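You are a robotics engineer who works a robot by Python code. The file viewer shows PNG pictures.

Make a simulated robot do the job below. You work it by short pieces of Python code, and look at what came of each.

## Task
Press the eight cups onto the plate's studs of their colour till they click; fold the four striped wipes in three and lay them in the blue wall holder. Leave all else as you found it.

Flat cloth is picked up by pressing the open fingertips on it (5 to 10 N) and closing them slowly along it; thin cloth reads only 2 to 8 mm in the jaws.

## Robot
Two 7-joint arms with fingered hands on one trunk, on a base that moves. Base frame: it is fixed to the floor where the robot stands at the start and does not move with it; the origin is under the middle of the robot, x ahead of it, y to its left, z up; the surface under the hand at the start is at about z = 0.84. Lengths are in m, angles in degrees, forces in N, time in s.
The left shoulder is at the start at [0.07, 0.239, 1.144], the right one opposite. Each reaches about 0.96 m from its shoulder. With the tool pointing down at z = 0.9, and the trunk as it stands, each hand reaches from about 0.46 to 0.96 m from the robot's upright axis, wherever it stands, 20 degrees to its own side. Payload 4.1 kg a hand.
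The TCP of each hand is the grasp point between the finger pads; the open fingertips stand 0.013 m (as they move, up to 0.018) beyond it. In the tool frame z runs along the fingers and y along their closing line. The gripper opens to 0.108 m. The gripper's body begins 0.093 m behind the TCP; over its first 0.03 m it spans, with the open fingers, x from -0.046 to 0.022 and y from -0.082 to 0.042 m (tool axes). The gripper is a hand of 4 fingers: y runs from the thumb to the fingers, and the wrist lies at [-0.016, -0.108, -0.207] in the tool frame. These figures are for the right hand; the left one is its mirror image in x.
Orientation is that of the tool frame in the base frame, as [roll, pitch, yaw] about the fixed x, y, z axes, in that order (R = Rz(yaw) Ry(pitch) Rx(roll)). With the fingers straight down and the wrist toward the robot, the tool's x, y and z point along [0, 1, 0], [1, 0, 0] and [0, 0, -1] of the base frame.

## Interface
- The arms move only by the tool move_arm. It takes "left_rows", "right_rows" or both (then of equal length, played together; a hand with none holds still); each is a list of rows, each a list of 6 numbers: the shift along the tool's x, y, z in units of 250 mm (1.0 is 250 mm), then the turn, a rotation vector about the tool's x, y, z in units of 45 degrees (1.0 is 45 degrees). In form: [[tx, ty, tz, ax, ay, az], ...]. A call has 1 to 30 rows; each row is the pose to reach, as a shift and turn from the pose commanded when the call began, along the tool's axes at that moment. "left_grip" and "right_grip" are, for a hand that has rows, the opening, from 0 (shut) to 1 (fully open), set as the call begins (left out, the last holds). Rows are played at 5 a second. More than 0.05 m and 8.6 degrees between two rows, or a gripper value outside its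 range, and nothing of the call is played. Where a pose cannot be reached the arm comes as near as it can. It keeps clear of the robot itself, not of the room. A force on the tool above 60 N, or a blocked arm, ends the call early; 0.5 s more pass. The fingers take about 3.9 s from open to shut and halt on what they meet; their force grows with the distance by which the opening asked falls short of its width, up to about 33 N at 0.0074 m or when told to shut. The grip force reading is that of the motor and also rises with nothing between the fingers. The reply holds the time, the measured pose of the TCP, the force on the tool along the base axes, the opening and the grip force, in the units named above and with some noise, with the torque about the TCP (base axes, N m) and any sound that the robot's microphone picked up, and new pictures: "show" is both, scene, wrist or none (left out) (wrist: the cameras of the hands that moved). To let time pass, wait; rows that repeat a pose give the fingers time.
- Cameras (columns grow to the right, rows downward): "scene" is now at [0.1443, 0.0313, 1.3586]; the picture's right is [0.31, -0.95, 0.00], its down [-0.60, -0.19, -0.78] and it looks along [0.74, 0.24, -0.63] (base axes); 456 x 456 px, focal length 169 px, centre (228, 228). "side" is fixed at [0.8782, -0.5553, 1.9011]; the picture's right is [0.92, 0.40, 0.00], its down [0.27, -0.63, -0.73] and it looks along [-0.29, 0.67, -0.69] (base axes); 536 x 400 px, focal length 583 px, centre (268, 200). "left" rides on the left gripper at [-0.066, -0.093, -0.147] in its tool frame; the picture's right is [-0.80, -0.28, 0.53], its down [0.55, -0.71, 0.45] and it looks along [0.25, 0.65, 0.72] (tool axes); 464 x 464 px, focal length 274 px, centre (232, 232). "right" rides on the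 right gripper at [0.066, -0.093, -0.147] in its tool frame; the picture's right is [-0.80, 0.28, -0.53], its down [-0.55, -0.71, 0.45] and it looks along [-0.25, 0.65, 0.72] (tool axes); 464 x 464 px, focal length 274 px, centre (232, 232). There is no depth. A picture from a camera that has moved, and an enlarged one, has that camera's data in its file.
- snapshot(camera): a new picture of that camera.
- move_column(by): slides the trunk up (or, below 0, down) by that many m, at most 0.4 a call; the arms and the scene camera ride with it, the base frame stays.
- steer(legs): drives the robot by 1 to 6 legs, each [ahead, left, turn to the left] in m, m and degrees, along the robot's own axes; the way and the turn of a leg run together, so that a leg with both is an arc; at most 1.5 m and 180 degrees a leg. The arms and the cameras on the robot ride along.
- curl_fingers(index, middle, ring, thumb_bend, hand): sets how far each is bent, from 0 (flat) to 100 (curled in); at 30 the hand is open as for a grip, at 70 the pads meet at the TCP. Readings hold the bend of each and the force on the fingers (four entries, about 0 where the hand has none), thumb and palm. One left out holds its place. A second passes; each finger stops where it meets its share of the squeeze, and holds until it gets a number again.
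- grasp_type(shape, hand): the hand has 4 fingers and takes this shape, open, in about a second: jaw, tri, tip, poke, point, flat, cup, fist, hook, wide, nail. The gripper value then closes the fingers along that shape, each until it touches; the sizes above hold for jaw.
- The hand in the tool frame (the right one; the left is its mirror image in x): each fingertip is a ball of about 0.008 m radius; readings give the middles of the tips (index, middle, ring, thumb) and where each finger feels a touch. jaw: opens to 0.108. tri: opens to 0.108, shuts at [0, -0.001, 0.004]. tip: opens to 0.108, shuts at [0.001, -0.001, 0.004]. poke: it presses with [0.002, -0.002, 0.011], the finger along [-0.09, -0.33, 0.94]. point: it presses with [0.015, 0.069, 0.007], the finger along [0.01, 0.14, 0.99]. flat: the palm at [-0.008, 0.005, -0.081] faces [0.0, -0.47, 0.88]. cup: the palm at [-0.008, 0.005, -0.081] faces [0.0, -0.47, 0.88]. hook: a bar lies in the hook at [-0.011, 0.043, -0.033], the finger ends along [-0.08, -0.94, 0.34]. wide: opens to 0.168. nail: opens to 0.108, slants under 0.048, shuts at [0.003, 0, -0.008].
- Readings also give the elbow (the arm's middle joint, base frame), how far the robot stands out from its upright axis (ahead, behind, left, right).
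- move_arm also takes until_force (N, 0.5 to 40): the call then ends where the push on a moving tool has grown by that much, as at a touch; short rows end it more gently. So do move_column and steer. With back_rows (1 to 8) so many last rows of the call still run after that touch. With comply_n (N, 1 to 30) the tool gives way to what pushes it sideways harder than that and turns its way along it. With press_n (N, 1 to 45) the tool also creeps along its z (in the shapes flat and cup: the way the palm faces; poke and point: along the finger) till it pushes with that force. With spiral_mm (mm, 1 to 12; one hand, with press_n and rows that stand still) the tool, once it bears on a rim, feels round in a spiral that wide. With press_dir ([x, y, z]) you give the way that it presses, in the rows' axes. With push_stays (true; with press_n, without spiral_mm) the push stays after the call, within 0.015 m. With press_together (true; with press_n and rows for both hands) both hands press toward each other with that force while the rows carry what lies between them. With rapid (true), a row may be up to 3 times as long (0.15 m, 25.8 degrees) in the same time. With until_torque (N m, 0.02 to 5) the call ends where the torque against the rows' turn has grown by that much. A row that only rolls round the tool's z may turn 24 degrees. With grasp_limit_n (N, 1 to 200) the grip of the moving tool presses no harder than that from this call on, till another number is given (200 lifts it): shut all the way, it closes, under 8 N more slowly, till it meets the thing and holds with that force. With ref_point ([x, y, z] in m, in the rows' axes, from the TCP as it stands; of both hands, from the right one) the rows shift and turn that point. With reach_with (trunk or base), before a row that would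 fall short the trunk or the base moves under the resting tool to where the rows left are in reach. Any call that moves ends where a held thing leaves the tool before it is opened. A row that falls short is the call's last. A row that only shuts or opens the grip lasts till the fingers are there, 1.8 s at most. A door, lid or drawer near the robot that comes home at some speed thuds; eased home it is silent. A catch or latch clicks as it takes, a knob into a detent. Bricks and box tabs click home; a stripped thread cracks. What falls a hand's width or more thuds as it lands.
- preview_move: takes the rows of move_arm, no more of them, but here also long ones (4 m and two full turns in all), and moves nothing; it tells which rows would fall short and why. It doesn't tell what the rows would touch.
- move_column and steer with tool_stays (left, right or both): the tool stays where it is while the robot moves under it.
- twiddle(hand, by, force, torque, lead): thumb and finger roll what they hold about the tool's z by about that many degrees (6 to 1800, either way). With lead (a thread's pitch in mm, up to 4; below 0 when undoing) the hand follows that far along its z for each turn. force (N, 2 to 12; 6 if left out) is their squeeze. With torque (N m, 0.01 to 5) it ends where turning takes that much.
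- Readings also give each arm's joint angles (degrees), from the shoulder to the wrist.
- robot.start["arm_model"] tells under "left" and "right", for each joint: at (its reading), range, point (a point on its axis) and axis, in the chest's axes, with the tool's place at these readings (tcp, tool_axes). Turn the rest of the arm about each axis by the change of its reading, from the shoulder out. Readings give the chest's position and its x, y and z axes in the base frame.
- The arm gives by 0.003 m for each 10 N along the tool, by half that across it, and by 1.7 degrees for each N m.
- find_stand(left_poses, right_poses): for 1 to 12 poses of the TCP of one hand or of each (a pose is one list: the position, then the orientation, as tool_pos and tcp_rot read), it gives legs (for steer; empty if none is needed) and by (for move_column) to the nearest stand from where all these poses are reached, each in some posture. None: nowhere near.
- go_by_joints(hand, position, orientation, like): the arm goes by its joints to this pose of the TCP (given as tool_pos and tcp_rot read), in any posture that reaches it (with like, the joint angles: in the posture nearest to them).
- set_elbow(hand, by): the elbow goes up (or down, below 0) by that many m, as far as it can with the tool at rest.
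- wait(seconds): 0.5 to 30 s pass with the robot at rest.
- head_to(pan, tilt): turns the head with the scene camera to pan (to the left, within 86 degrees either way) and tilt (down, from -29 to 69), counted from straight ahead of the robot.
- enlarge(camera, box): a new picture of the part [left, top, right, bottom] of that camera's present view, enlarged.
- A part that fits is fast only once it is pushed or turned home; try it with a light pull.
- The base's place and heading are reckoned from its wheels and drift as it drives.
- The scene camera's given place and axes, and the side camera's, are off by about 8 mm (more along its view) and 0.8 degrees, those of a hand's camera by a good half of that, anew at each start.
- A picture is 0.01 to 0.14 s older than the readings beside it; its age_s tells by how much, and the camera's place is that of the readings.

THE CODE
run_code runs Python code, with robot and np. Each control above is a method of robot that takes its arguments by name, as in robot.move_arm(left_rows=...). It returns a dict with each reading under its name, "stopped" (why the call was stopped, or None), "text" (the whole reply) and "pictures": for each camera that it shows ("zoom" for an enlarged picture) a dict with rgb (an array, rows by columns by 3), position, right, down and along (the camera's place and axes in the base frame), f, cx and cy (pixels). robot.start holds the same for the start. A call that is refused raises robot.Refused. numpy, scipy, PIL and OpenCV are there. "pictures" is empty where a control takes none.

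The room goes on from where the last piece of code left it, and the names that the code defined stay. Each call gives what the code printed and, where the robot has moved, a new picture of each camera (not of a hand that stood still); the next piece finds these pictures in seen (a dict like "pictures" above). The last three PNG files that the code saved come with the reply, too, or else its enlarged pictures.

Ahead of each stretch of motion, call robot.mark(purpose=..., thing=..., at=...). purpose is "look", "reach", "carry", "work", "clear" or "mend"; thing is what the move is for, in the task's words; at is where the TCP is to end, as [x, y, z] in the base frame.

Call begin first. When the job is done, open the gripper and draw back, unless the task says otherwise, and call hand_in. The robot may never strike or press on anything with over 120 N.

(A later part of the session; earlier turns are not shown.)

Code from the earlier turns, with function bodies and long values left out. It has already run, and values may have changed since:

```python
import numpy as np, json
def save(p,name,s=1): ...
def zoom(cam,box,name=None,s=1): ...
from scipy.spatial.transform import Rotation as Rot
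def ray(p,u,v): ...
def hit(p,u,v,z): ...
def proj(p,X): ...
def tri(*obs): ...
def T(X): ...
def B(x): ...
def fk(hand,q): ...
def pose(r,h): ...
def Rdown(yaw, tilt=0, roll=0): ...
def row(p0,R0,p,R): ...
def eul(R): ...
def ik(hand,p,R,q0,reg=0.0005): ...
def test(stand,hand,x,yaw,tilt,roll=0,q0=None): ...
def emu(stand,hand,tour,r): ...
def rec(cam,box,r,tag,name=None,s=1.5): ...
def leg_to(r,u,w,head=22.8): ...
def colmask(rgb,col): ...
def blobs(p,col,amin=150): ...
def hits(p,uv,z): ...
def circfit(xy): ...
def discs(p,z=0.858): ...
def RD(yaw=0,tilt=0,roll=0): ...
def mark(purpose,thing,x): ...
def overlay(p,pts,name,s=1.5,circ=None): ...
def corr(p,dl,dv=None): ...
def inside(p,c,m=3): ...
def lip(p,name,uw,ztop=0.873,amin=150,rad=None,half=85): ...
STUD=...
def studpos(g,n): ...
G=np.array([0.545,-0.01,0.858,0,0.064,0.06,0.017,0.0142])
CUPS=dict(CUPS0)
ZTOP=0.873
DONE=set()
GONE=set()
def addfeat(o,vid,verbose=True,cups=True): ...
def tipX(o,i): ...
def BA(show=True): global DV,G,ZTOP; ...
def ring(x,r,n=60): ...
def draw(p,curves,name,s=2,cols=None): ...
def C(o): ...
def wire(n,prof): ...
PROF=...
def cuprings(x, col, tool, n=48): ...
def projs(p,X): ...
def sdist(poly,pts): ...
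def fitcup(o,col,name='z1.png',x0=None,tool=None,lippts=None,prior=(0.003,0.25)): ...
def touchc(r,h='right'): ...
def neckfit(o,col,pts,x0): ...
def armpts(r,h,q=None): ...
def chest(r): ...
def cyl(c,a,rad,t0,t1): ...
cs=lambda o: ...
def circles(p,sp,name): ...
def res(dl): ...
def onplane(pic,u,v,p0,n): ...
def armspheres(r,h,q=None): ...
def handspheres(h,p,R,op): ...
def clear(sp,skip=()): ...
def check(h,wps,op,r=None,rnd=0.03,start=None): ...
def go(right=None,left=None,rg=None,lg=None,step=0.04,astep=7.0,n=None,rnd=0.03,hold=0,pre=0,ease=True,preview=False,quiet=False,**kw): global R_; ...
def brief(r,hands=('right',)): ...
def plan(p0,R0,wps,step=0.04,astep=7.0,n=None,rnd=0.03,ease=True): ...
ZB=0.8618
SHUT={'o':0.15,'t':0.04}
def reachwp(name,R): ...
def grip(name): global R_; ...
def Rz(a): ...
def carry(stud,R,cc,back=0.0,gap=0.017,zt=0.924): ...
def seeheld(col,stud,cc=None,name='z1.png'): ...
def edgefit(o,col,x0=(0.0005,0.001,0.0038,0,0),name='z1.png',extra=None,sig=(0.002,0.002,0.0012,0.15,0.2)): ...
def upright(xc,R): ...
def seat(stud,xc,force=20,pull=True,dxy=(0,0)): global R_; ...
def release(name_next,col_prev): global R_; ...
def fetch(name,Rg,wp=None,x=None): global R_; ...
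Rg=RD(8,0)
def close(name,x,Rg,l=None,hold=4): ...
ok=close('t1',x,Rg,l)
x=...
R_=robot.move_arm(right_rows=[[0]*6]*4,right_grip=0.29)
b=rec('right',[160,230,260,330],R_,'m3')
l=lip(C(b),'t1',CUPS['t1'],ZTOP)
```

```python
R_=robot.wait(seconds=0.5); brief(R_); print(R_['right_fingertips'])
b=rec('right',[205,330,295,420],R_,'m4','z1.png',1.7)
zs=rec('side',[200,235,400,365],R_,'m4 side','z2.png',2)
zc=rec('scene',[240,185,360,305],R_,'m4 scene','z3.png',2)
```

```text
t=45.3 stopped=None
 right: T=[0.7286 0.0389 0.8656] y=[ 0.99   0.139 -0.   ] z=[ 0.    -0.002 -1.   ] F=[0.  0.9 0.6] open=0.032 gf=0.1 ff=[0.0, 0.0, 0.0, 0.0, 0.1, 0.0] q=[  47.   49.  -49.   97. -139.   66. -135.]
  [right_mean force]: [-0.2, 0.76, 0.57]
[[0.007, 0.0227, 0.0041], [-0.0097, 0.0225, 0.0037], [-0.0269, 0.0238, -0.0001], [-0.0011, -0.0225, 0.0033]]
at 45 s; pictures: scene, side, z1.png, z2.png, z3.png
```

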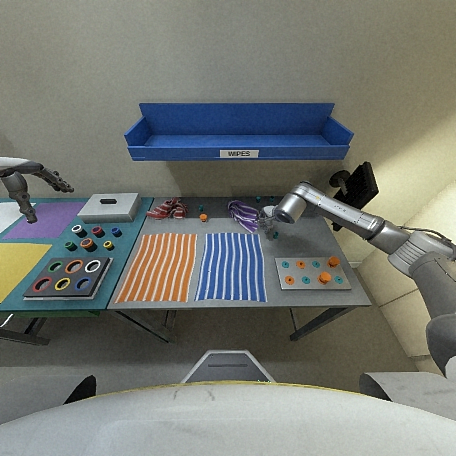

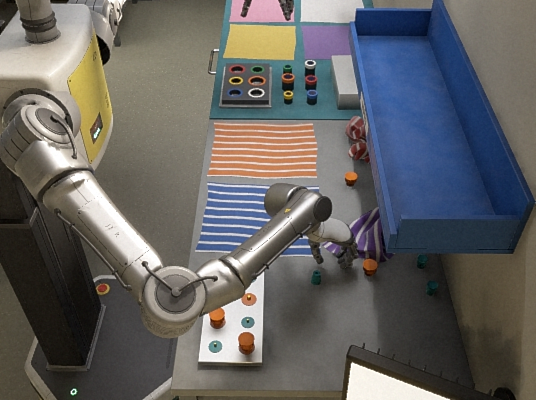

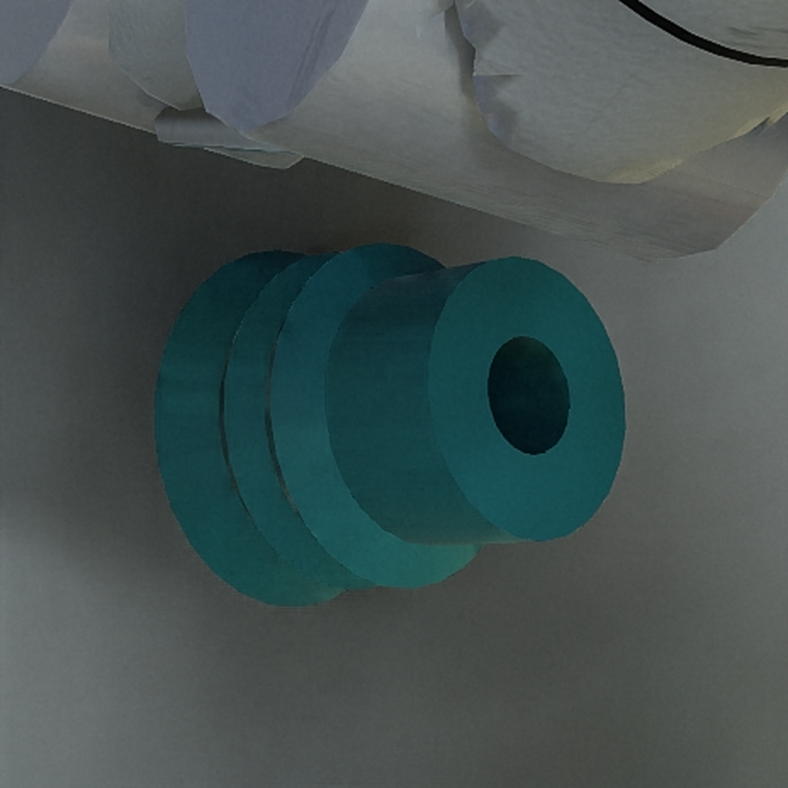

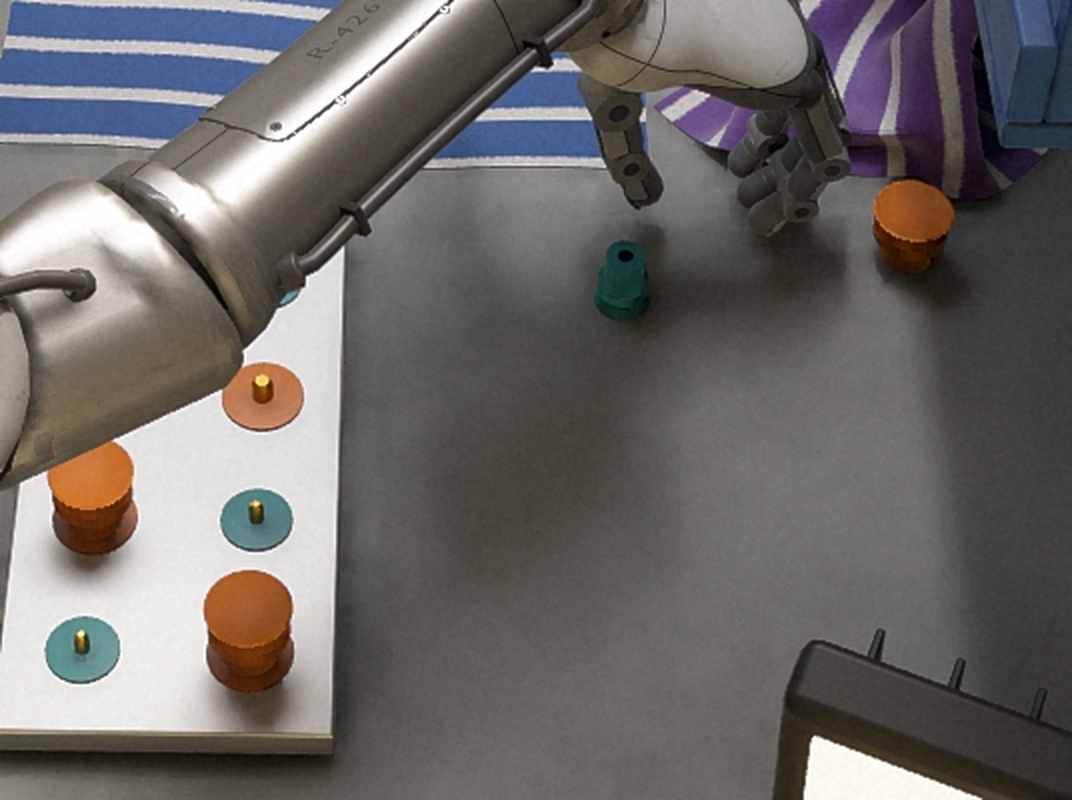

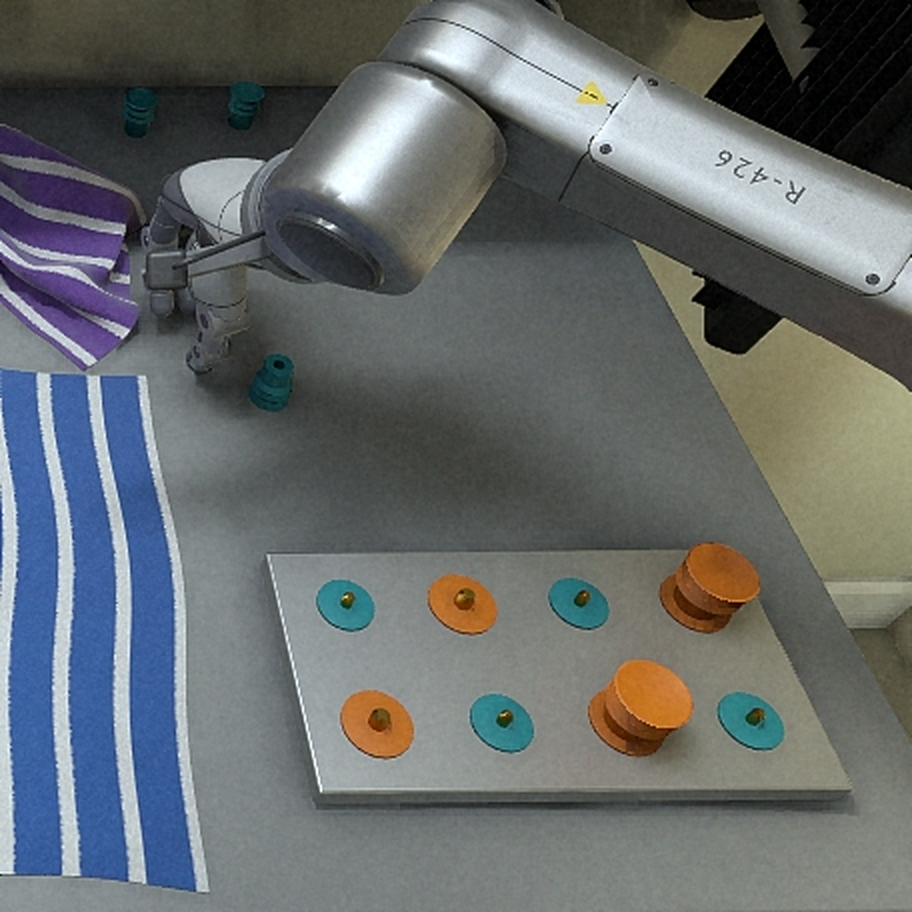

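```python
T1=T(hit(C(b),528/1.7,398/1.7,ZTOP)); print('t1 now',T1)
Rg=RD(0,4); x,wp=reachwp('o3',Rg); check('right',wp,0.05)
x,l=fetch('o3',Rg)
ok=close('o3',x,Rg,l)
if ok:
    Rs=RD(0,0); x,wp=carry('A1',Rs,[0.0007,0.0007,0.0047]); check('right',wp,0.02)
    mark('carry','orange cup',x)
    r=go(right=wp,hold=1,rnd=0.02); print(touchc(r),r['right_fingertips'])
    b,xc=seeheld('o','A1'); xc=edgefit(b,'o',x0=np.r_[xc[:2],0.0045,0,0],extra=[ring(studpos(G,'A1'),G[6])])
```

```text
t1 now [ 0.6939 -0.0091  0.8715]
right arm (0.0235, 'holder floor', [np.float64(0.814), np.float64(0.017), np.float64(0.892)]) hand (0.0769, 'holder floor', [np.float64(0.806), np.float64(0.017), np.float64(0.906)]) ikerr 0.0 q [  51.   43.  -48.   80. -143.   61. -135.]
t=47.3 stopped=None
 right: T=[0.8159 0.0169 0.8653] y=[0.998 0.003 0.063] z=[ 0.063  0.    -0.998] F=[-1.3 -0.6  3. ] open=0.0476 gf=0.2 ff=[0.0, 0.0, 0.0, 0.0, 0.1, 0.0] q=[  51.   44.  -48.   81. -142.   61. -135.]
seen [0.8172 0.0182 0.8715] model [0.8173 0.0175] aim [0.8158 0.017  0.8655]
t=48.9 stopped=None
 right: T=[0.8151 0.0179 0.8651] y=[ 0.997 -0.003  0.071] z=[ 0.071 -0.    -0.997] F=[-0.5  0.2  1.9] open=0.022 gf=20.9 ff=[9.3, 6.9, 0.1, 0.1, 15.8, 0.1] q=[  51.   44.  -48.   82. -143.   61. -134.]
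  [right_mean force]: [-0.42, -0.3, 2.24]
  [right_touch]: [[0.0066, 0.0122, 0.0036], [-0.0089, 0.0131, 0.0026], None, [0.0019, -0.0095, 0.0006]]
(array([-0.0017,  0.0026,  0.0127]), array([0.0036, 0.0026, 0.0006])) [[0.0091, 0.0171, 0.0031], [-0.0095, 0.0177, 0.0034], [-0.0273, 0.0154, 0.0009], [-0.0001, -0.0158, 0.0013]]
right arm (0.0288, 'holder floor', [np.float64(0.811), np.float64(0.018), np.float64(0.886)]) hand (0.0884, 'holder floor', [np.float64(0.79), np.float64(0.013), np.float64(0.904)]) ikerr 0.0 q [  29.   76.  -42.  132. -140.   69. -115.]
t=52.0 stopped=None
 right: T=[ 0.5424 -0.0773  0.8988] y=[ 1.    -0.002  0.003] z=[ 0.003  0.002 -1.   ] F=[-0.6 -0.9  0.3] open=0.02 gf=19.4 ff=[11.1, 11.9, 0.1, 0.0, 17.8, 0.0] q=[  28.   76.  -41.  132. -140.   68. -115.]
  [right_touch]: [[0.0076, 0.0153, 0.0042], [-0.0077, 0.0157, 0.0041], None, [0.0003, -0.0141, 0.0026]]
(array([-0.0004,  0.0017,  0.0158]), array([0.0042, 0.0041, 0.0026])) [[0.0096, 0.0168, 0.0036], [-0.0105, 0.0202, 0.0055], [-0.0271, 0.0122, 0.0001], [-0.0008, -0.019, 0.0028]]
-70.2 [-0.0008  0.0015  0.0056] [ 1.7 -1.9]
-59.8 [-0.0009  0.0011  0.0054] [5.  0.9]
-59.6 [-0.0015  0.003   0.0048] [  6.5 -16.5]
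at 52 s; pictures: scene, right, side, z2.png, z1.png
```

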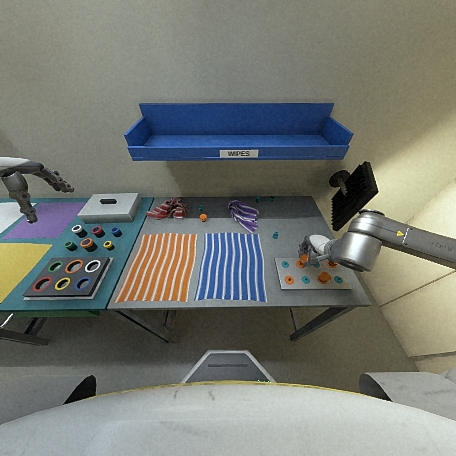

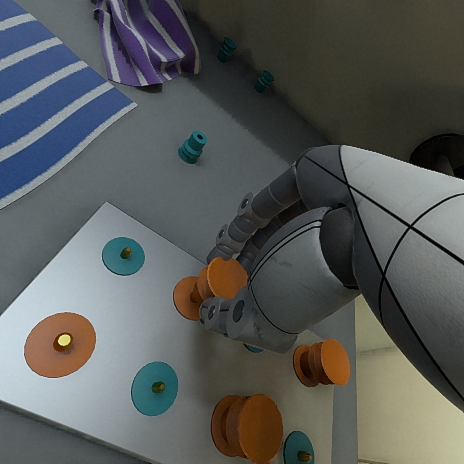

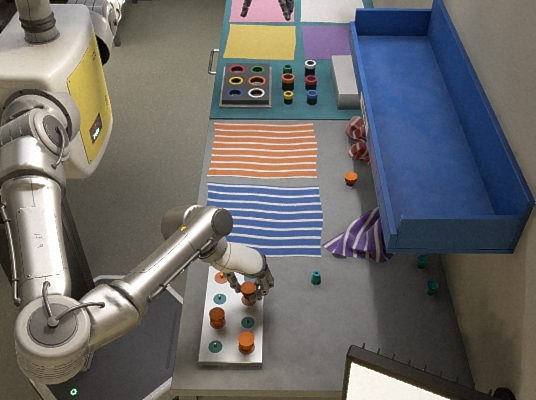

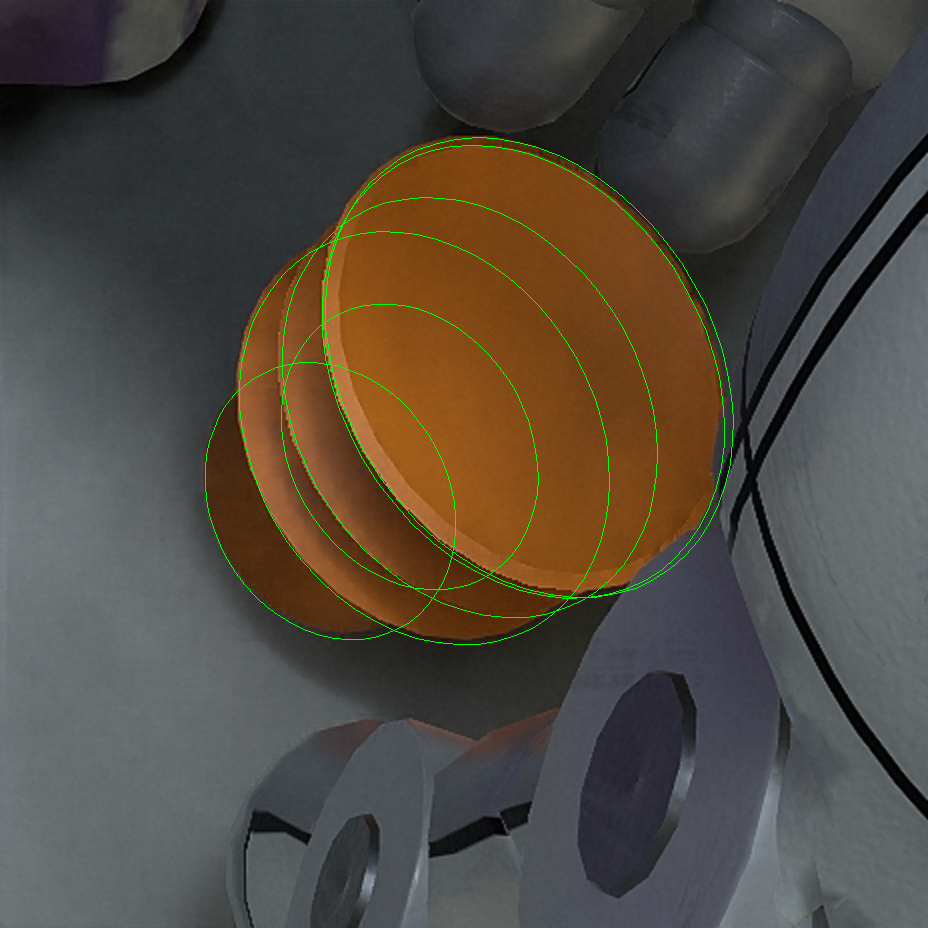

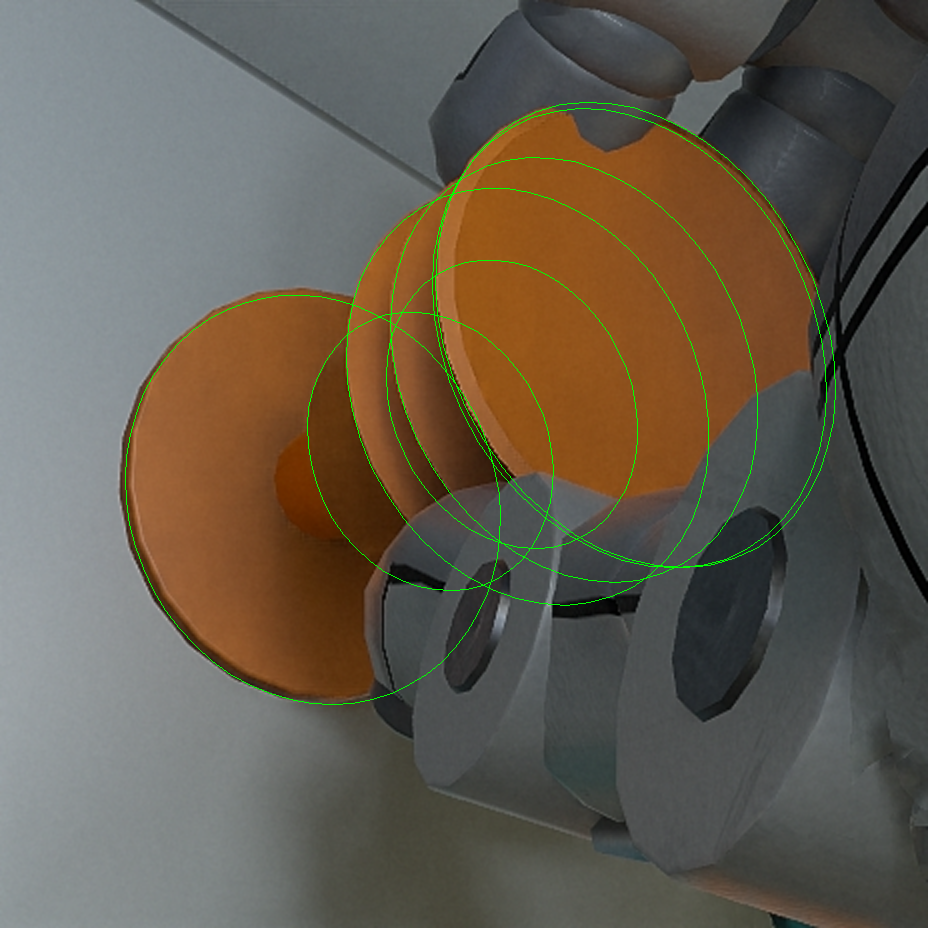

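```python
def seat(stud,xc,force=20,pull=True,dxy=(0,0),npress=7):
    global R_
    p0,R0=pose(R_,'right'); R=upright(xc,R0); s=studpos(G,stud)+[dxy[0],dxy[1],0]
    x=B(s+[0,0,0.018+0.0135])-R@xc[:3]
    thing=('orange' if STUD[stud][2]=='o' else 'teal')+' cup'
    mark('work',thing,T(x)-[0,0,0.013])
    ang=np.degrees(Rot.from_matrix(R0.T@R).magnitude())
    go(right=[(x,R)],n=max(2,int(ang/3)+1),ease=False)
    dn=[float(v) for v in pose(R_,'right')[1].T@np.array([0,0,-1.])]
    R_=robot.move_arm(right_rows=[[0]*6]*npress,press_n=force,press_dir=dn); brief(R_)
    p,R1=pose(R_,'right'); h=(p+R1@xc[:3])[2]-0.018-G[2]; print('neck over plate',round(h,4))
    ok='snap' in str(R_.get('heard',''))
    if ok and pull:
        R_=robot.move_arm(right_rows=[[0]*6]*4,press_n=2,press_dir=[-v for v in dn]); brief(R_)
        p,R1=pose(R_,'right'); h=(p+R1@xc[:3])[2]-0.018-G[2]; print('neck over plate',round(h,4)); ok=h<0.003
        if ok: DONE.add(stud)
    return ok
ok=seat('A1',xc); print(ok)
```

```text
t=52.9 stopped=None
 right: T=[ 0.5417 -0.074   0.897 ] y=[ 0.999 -0.001  0.033] z=[ 0.033 -0.031 -0.999] F=[-0.8 -0.2 -1.1] open=0.0212 gf=16.4 ff=[11.5, 9.3, 0.1, 0.1, 15.4, 0.0] q=[  28.   75.  -41.  134. -144.   72. -114.]
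  [right_touch]: [[0.0071, 0.0141, 0.0038], [-0.008, 0.0144, 0.0037], None, [0.0001, -0.0148, 0.0029]]
t=54.8 stopped=None
 right: T=[ 0.5422 -0.0731  0.8812] y=[0.999 0.003 0.038] z=[ 0.038 -0.03  -0.999] F=[ 0.1 -1.1 19.6] open=0.0212 gf=22.9 ff=[18.1, 11.2, 0.0, 0.0, 25.0, 0.1] q=[  27.   74.  -42.  133. -147.   70. -114.]
  [right_mean force]: [1.16, -0.1, 10.79]
  [right_touch]: [[0.0069, 0.0147, 0.004], [-0.0094, 0.0155, 0.0047], None, [0.0007, -0.0138, 0.0016]]
  [heard]: snap
neck over plate -0.0022
t=56.1 stopped=None
 right: T=[ 0.542  -0.0739  0.8832] y=[ 1.    -0.001  0.031] z=[ 0.031 -0.03  -0.999] F=[ 0.5  0.7 -7.6] open=0.02 gf=17.4 ff=[13.3, 9.2, 0.1, 0.0, 16.5, 0.1] q=[  27.   74.  -42.  133. -146.   71. -114.]
  [right_mean force]: [0.55, 0.97, -1.88]
  [right_touch]: [[0.0068, 0.0154, 0.0051], [-0.008, 0.0155, 0.0044], None, [0.0, -0.014, 0.0024]]
neck over plate -0.0002
True
at 56 s; pictures: scene, right, side
```

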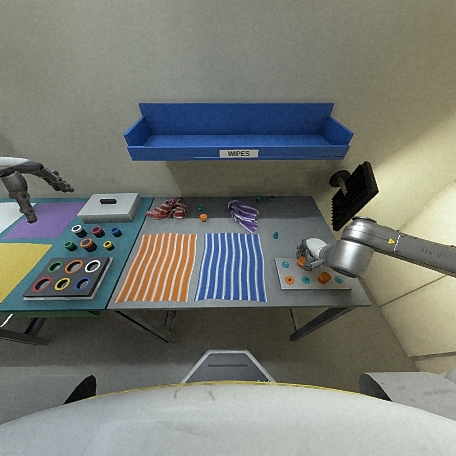

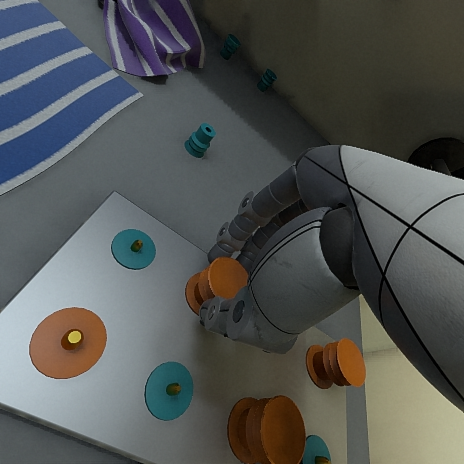

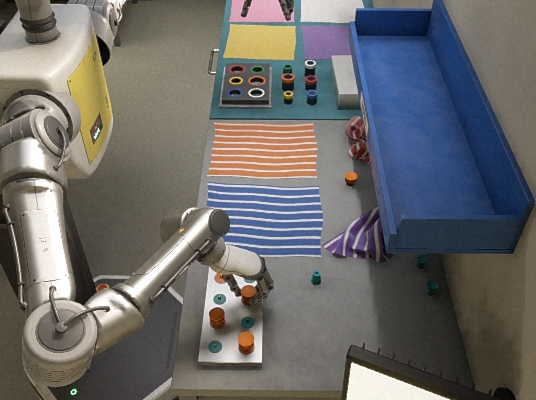

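```python
def release(op,col_prev,n=3):
    global R_
    mark('clear',('orange' if col_prev=='o' else 'teal')+' cup',T(pose(R_,'right')[0]))
    R_=robot.move_arm(right_rows=[[0,0,0.008,0,0,0]]*n,right_grip=op); brief(R_)
release(0.45,'o')
Rg=RD(15,4); x,wp=reachwp('o4',Rg)
wp=[wp[0],(B([0.70,0.17,0.925]),RD(10,2)),wp[1],wp[2]]
check('right',wp,0.05,rnd=0.05); pv=go(right=wp,preview=True); print(pv)
if 'every row' in pv:
    mark('reach','orange cup',x)
    r=go(right=wp,rnd=0.05)
    b=rec('right',[140,180,300,340],R_,'h4'); draw(C(b),wire('o4',PROF['o'])+wire('t4',PROF['t']),'z1.png'); addfeat(b,'h4'); print(CUPS['o4'],CUPS['t4'])
```

```text
t=57.2 stopped=None
 right: T=[ 0.5419 -0.0742  0.8842] y=[ 0.999 -0.001  0.033] z=[ 0.033 -0.031 -0.999] F=[-1.2 -0.3  0.9] open=0.0408 gf=0.0 ff=[0.0, 0.0, 0.0, 0.0, 0.0, 0.0] q=[  27.   74.  -42.  133. -146.   71. -114.]
  [right_mean force]: [-0.98, -0.4, -0.26]
right arm (0.0198, 'holder floor', [np.float64(0.799), np.float64(0.324), np.float64(0.894)]) hand (0.0826, 'holder floor', [np.float64(0.787), np.float64(0.321), np.float64(0.908)]) ikerr 0.0 q [  65.   12.  -52.   64. -149.   65. -136.]
every row is in reach
t=61.8 stopped=None
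 right: T=[0.798  0.3241 0.8931] y=[0.964 0.258 0.066] z=[ 0.064  0.017 -0.998] F=[-0.7 -0.1  0.5] open=0.0496 gf=0.1 ff=[0.0, 0.1, 0.0, 0.0, 0.1, 0.0] q=[  67.   14.  -56.   66. -147.   65. -133.]
h4 o4 [0.801  0.3246 0.8715]
[0.8003 0.3247] [0.8733 0.3427]
at 62 s; pictures: scene, right, side, z1.png
```

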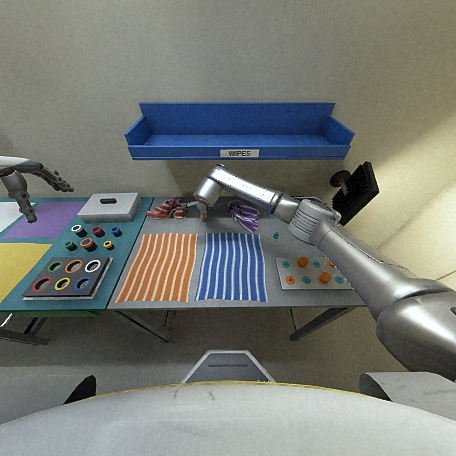

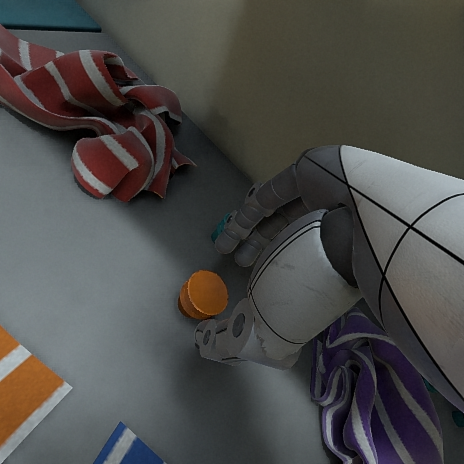

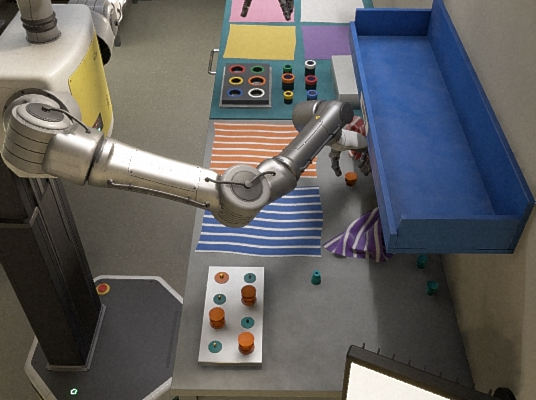

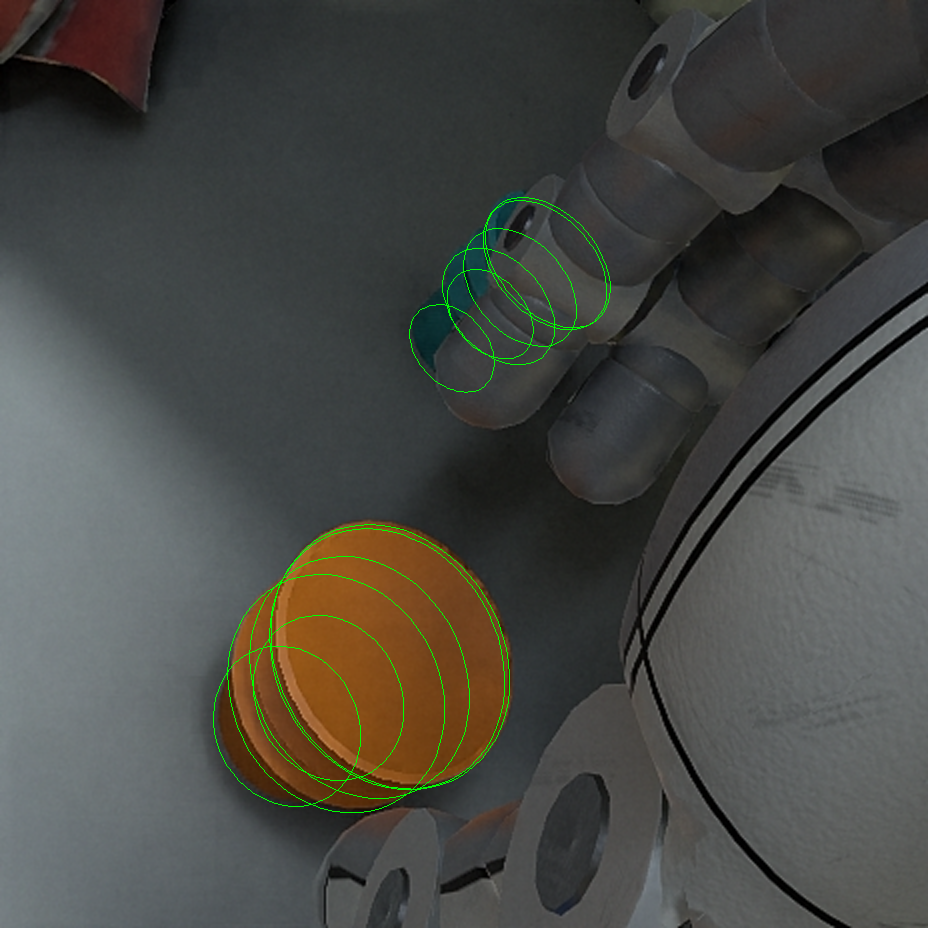

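```python
red1=rec('right',[0,10,220,230],R_,'red from o4')
x=x+[0.0007,0,0]
r=go(right=[(B(x),Rg)],step=0.014)
ok=close('o4',x,Rg)
if ok:
    Rs=RD(20,0); x,wp=carry('B0',Rs,[0.0003,0.001,0.005],back=0.015); check('right',wp,0.02); pv=go(right=wp,preview=True); print(pv)
    if 'every row' in pv:
        mark('carry','orange cup',x)
        r=go(right=wp,hold=1,rnd=0.02); print(touchc(r),r['right_fingertips'])
        b,xc=seeheld('o','B0'); xc=edgefit(b,'o',x0=np.r_[xc[:2],0.0045,0,0],extra=[ring(studpos(G,'B0'),G[6])])
```

```text
t=62.9 stopped=None
 right: T=[0.7996 0.3233 0.8658] y=[0.963 0.258 0.071] z=[ 0.07   0.015 -0.997] F=[-0.  -0.3 -1.4] open=0.0496 gf=0.0 ff=[0.1, 0.1, 0.0, 0.0, 0.0, 0.1] q=[  66.   13.  -57.   64. -148.   62. -132.]
t=64.4 stopped=None
 right: T=[0.7997 0.3246 0.8657] y=[0.963 0.258 0.073] z=[ 0.07   0.022 -0.997] F=[ 1.4  0.9 -0.4] open=0.022 gf=32.0 ff=[15.4, 8.5, 0.0, 0.0, 24.9, 0.0] q=[  66.   13.  -58.   63. -148.   61. -132.]
  [right_mean force]: [0.96, 0.88, -0.33]
  [right_touch]: [[0.0057, 0.014, 0.0031], [-0.008, 0.0125, 0.0033], None, [0.0001, -0.009, 0.0009]]
(array([-0.0001,  0.0032,  0.0122]), array([0.0031, 0.0033, 0.0009])) [[0.0066, 0.0186, 0.0043], [-0.0101, 0.0169, 0.003], [-0.0271, 0.0147, 0.0012], [0.0007, -0.0144, 0.0006]]
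right arm (0.0288, 'holder floor', [np.float64(0.791), np.float64(0.325), np.float64(0.885)]) hand (0.0989, 'holder floor', [np.float64(0.791), np.float64(0.325), np.float64(0.885)]) ikerr 0.0 q [  36.   78.  -55.  141. -141.   61. -120.]
every row is in reach
t=69.0 stopped=None
 right: T=[ 0.4789 -0.0161  0.9004] y=[ 0.938  0.345 -0.002] z=[-0.003  0.003 -1.   ] F=[ 0.6 -0.5  0.1] open=0.02 gf=16.4 ff=[13.0, 9.7, 0.1, 0.1, 16.7, 0.1] q=[  37.   78.  -55.  141. -141.   61. -120.]
  [right_touch]: [[0.008, 0.0149, 0.004], [-0.0074, 0.015, 0.0044], None, [-0.0007, -0.0146, 0.0026]]
(array([0.0002, 0.0012, 0.0158]), array([0.004 , 0.0044, 0.0026])) [[0.01, 0.0187, 0.0049], [-0.0103, 0.0188, 0.0055], [-0.0266, 0.0122, 0.001], [-0.0005, -0.0203, 0.0035]]
-75.3 [ 0.0013 -0.0005  0.0056] [-0.9 -1.4]
-75.3 [ 0.0013 -0.0005  0.0056] [-0.9 -1.4]
-67.8 [0.0007 0.0003 0.0062] [ 0.9 -3.9]
at 69 s; pictures: scene, right, side, z1.png
```

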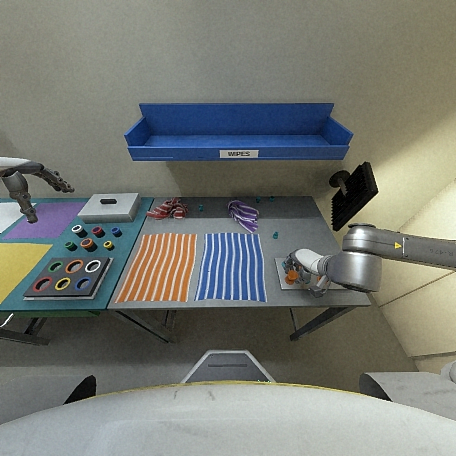

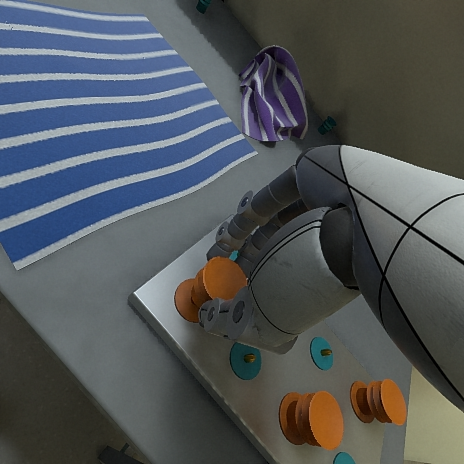

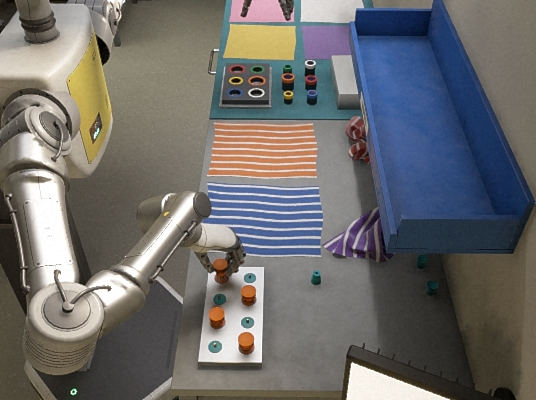

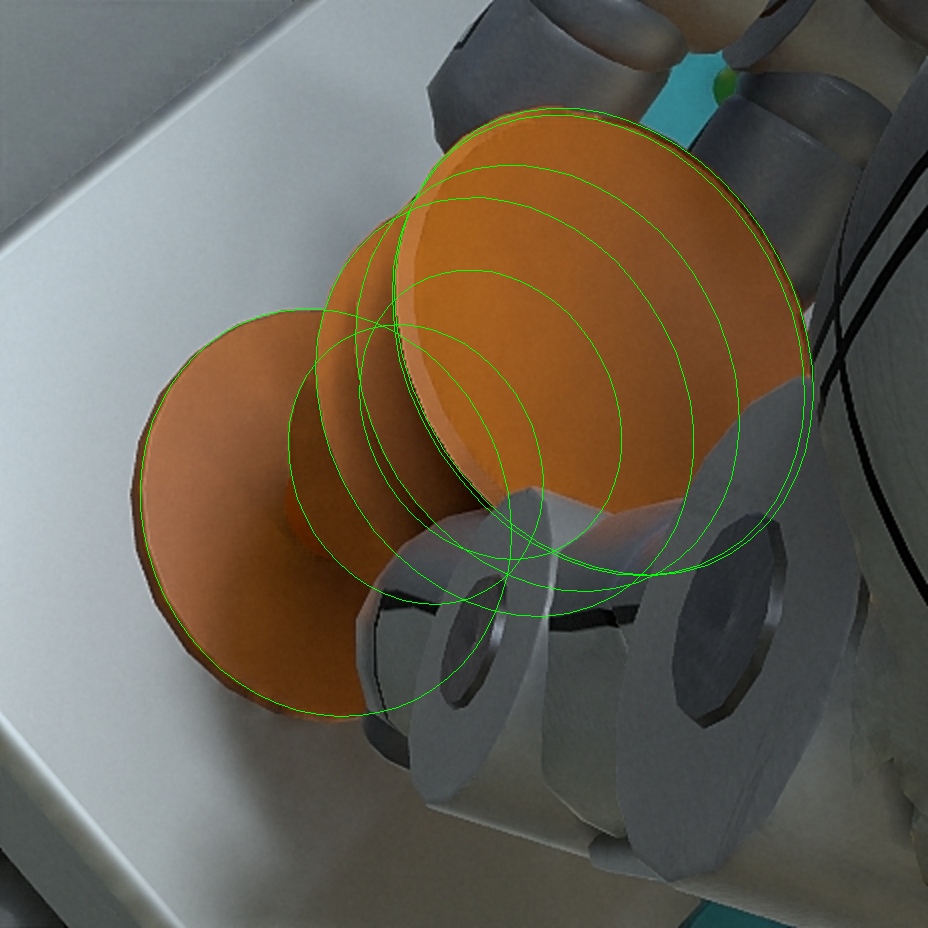

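```python
xc[:2]=(xc[:2]+touchc(R_)[0][:2])/2; xc[3:]=0
ok=seat('B0',xc,dxy=(0,0.0004)); print(ok)
if ok: release(0.42,'o')
```

```text
t=69.9 stopped=None
 right: T=[ 0.4789 -0.0165  0.8968] y=[ 0.939  0.344 -0.005] z=[-0.003 -0.007 -1.   ] F=[-0.8  0.3  1. ] open=0.02 gf=18.6 ff=[15.2, 10.6, 0.0, 0.0, 18.0, 0.1] q=[  37.   78.  -55.  141. -142.   62. -120.]
  [right_touch]: [[0.0072, 0.0163, 0.0034], [-0.0087, 0.0148, 0.0036], None, [-0.0009, -0.015, 0.0033]]
t=71.8 stopped=None
 right: T=[ 0.4797 -0.0158  0.8825] y=[0.938 0.347 0.005] z=[ 0.007 -0.003 -1.   ] F=[-1.5 -3.3 18.7] open=0.0212 gf=23.5 ff=[16.0, 12.3, 0.0, 0.0, 23.5, 0.0] q=[  35.   77.  -56.  140. -145.   60. -120.]
  [right_mean force]: [-0.57, -1.58, 8.4]
  [right_touch]: [[0.007, 0.015, 0.0041], [-0.0078, 0.0144, 0.0032], None, [-0.0008, -0.015, 0.003]]
  [heard]: snap
neck over plate -0.0011
t=73.1 stopped=None
 right: T=[ 0.4793 -0.0164  0.8847] y=[ 0.938  0.345 -0.   ] z=[ 0.001 -0.003 -1.   ] F=[-1.5 -0.7 -8. ] open=0.0196 gf=16.2 ff=[11.8, 7.2, 0.0, 0.0, 16.3, 0.1] q=[  35.   77.  -56.  140. -144.   61. -120.]
  [right_mean force]: [-1.25, -1.25, -2.79]
  [right_touch]: [[0.0075, 0.0146, 0.0048], [-0.0077, 0.0143, 0.0034], None, [-0.0017, -0.0147, 0.0033]]
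neck over plate 0.0011
True
t=74.2 stopped=None
 right: T=[ 0.4793 -0.016   0.8854] y=[ 0.938  0.345 -0.002] z=[ 0.    -0.006 -1.   ] F=[-0.7 -0.4  0.4] open=0.0396 gf=0.1 ff=[0.0, 0.0, 0.0, 0.0, 0.0, 0.0] q=[  35.   77.  -56.  140. -144.   61. -120.]
  [right_mean force]: [-0.81, -1.1, -0.23]
at 74 s; pictures: scene, right, side
```

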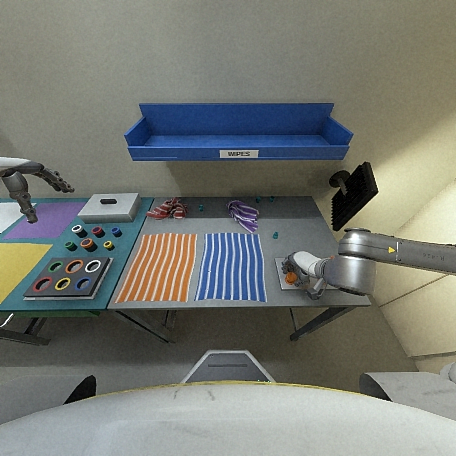

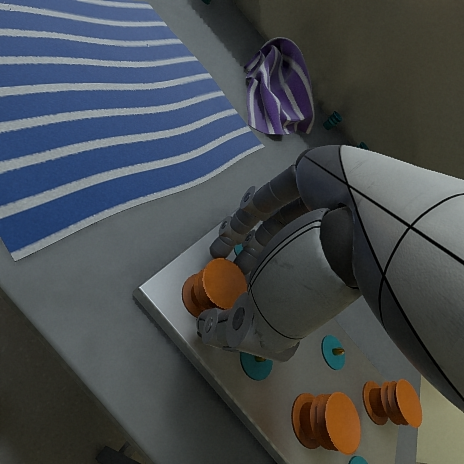

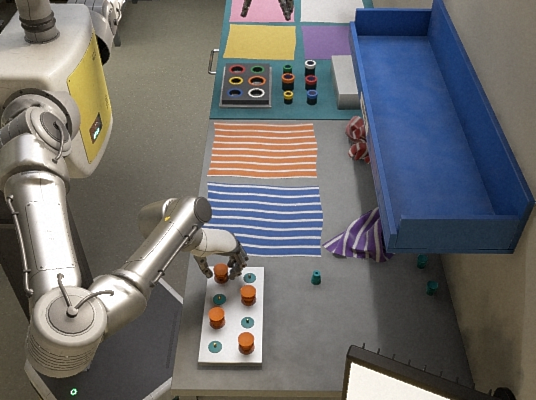

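```python
p0,R0=pose(R_,'right'); p=T(p0)
mark('reach','teal cup',[0.873,0.343,0.866])
r=go(right=[(B(p+[0,0,0.042]),R0,0.022),(B([0.76,0.31,0.925]),RD(15,8))],rg=0.8,rnd=0.03)
R_=robot.grasp_type(shape='tip',hand='right'); brief(R_); print(R_['right_fingertips'],R_['right_bend'])
b=rec('right',[100,120,340,360],R_,'h5'); draw(C(b),wire('t4',PROF['t']),'z1.png'); addfeat(b,'h5'); print(CUPS['t4'])
zs=rec('side',[280,110,400,200],R_,'tip side','z2.png',1.7)
```

```text
t=77.7 stopped=None
 right: T=[0.7599 0.3094 0.9252] y=[0.956 0.26  0.137] z=[ 0.133  0.036 -0.991] F=[ 0.6 -1.4  1.1] open=0.0872 gf=0.0 ff=[0.1, 0.1, 0.0, 0.1, 0.0, 0.0] q=[  66.   20.  -57.   83. -150.   72. -125.]
t=78.6 stopped=None
 right: T=[0.7601 0.3097 0.925 ] y=[0.956 0.258 0.139] z=[ 0.134  0.036 -0.99 ] F=[ 0.5 -1.2  1.1] open=0.106 gf=0.1 ff=[0.1, 0.0, 0.1, 0.0, 0.0, 0.0] q=[  66.   20.  -57.   83. -150.   71. -124.]
[[-0.0004, 0.061, 0.0025], [-0.0102, -0.0048, -0.0494], [-0.0273, -0.0081, -0.055], [-0.0071, -0.0607, 0.0022]] [30.0, 92.0, 93.0, 30.0]
h5 t4 [0.8745 0.3435 0.8715]
[0.8733 0.3427]
at 79 s; pictures: scene, right, side, z1.png, z2.png
```

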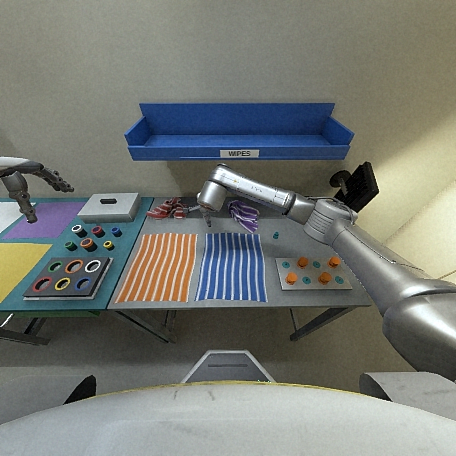

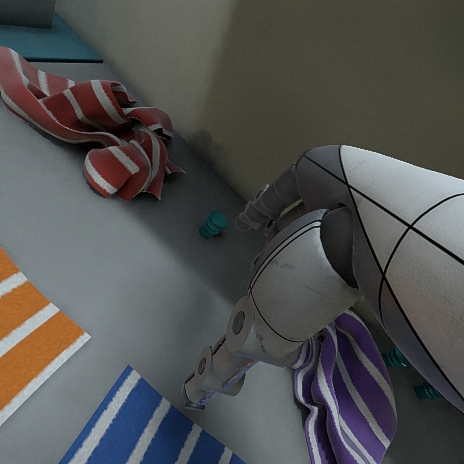

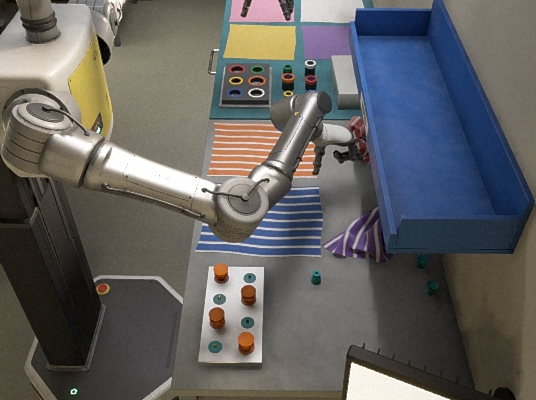

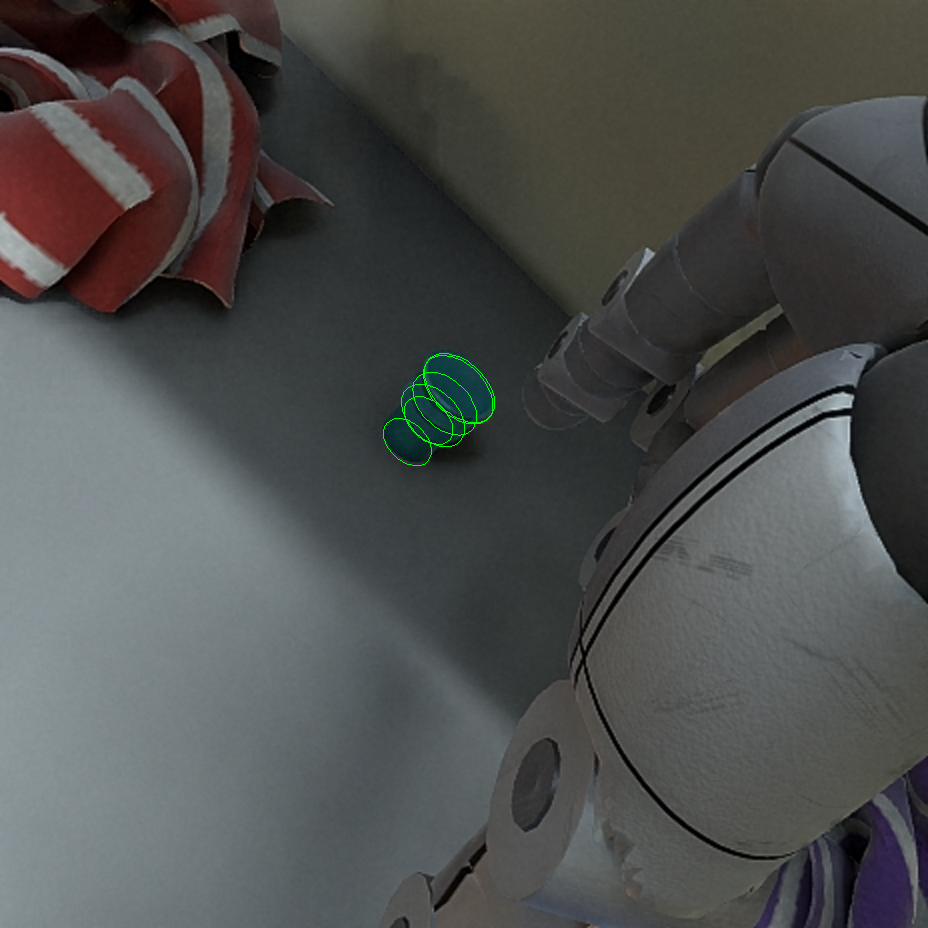

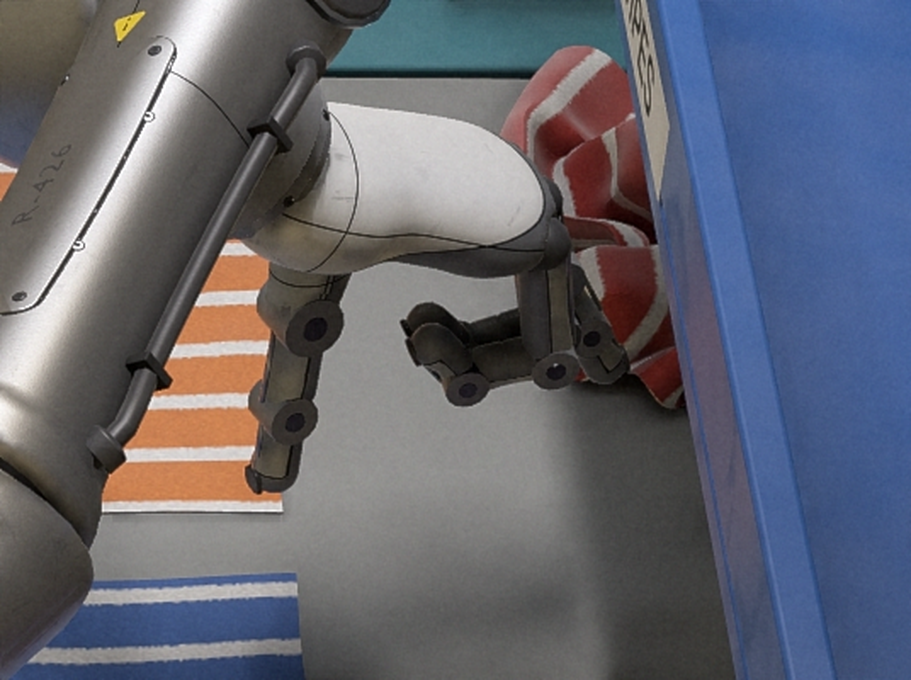

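```python
red2=rec('right',[0,20,200,220],R_,'red from t4')
CUPS['t4']=np.array([0.8741,0.3432])
Rg=RD(15,8); CC=np.array([0.0,0.0,0.0035])
x=T(B([*CUPS['t4'],ZB])-Rg@CC)
wp=[(B(x+[-0.02,-0.005,0.034]),Rg,0.018),(B(x+[0,0,0.026]),Rg,0.012),(B(x),Rg,0.009)]
check('right',wp,0.05); pv=go(right=wp,preview=True); print(pv)
if 'every row' in pv:
    r=go(right=wp,rg=0.33,rnd=0.012); print(r['right_fingertips'])
    b=rec('right',[170,240,270,340],R_,'reach t4'); draw(C(b),wire('t4',PROF['t']),'z1.png')
    l=lip(C(b),'t4',CUPS['t4'],ZTOP); p,R=pose(R_,'right'); print(l['xy'],'in tool',R.T@(B([*l['xy'][:2],ZB])-p))
```

```text
right arm (-0.0043, 'holder floor', [np.float64(0.85), np.float64(0.337), np.float64(0.9)]) hand (0.0606, 'wall', [np.float64(0.874), np.float64(0.343), np.float64(0.865)]) ikerr 0.0 q [  71.    3.  -53.   36. -147.   46. -143.]
every row is in reach
t=82.1 stopped=None
 right: T=[0.8738 0.3422 0.8656] y=[0.956 0.26  0.139] z=[ 0.134  0.036 -0.99 ] F=[-0.7  0.7  0.2] open=0.0348 gf=0.2 ff=[0.1, 0.0, 0.1, 0.0, 0.0, 0.1] q=[  74.    6.  -62.   38. -140.   45. -139.]
[[-0.0007, 0.0249, 0.0036], [-0.0089, -0.004, -0.0503], [-0.0274, -0.0082, -0.059], [-0.0017, -0.0264, 0.0024]]
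[0.8753 0.3433 0.8715] in tool [0.0006 0.0012 0.004 ]
at 82 s; pictures: scene, right, side, z1.png
```

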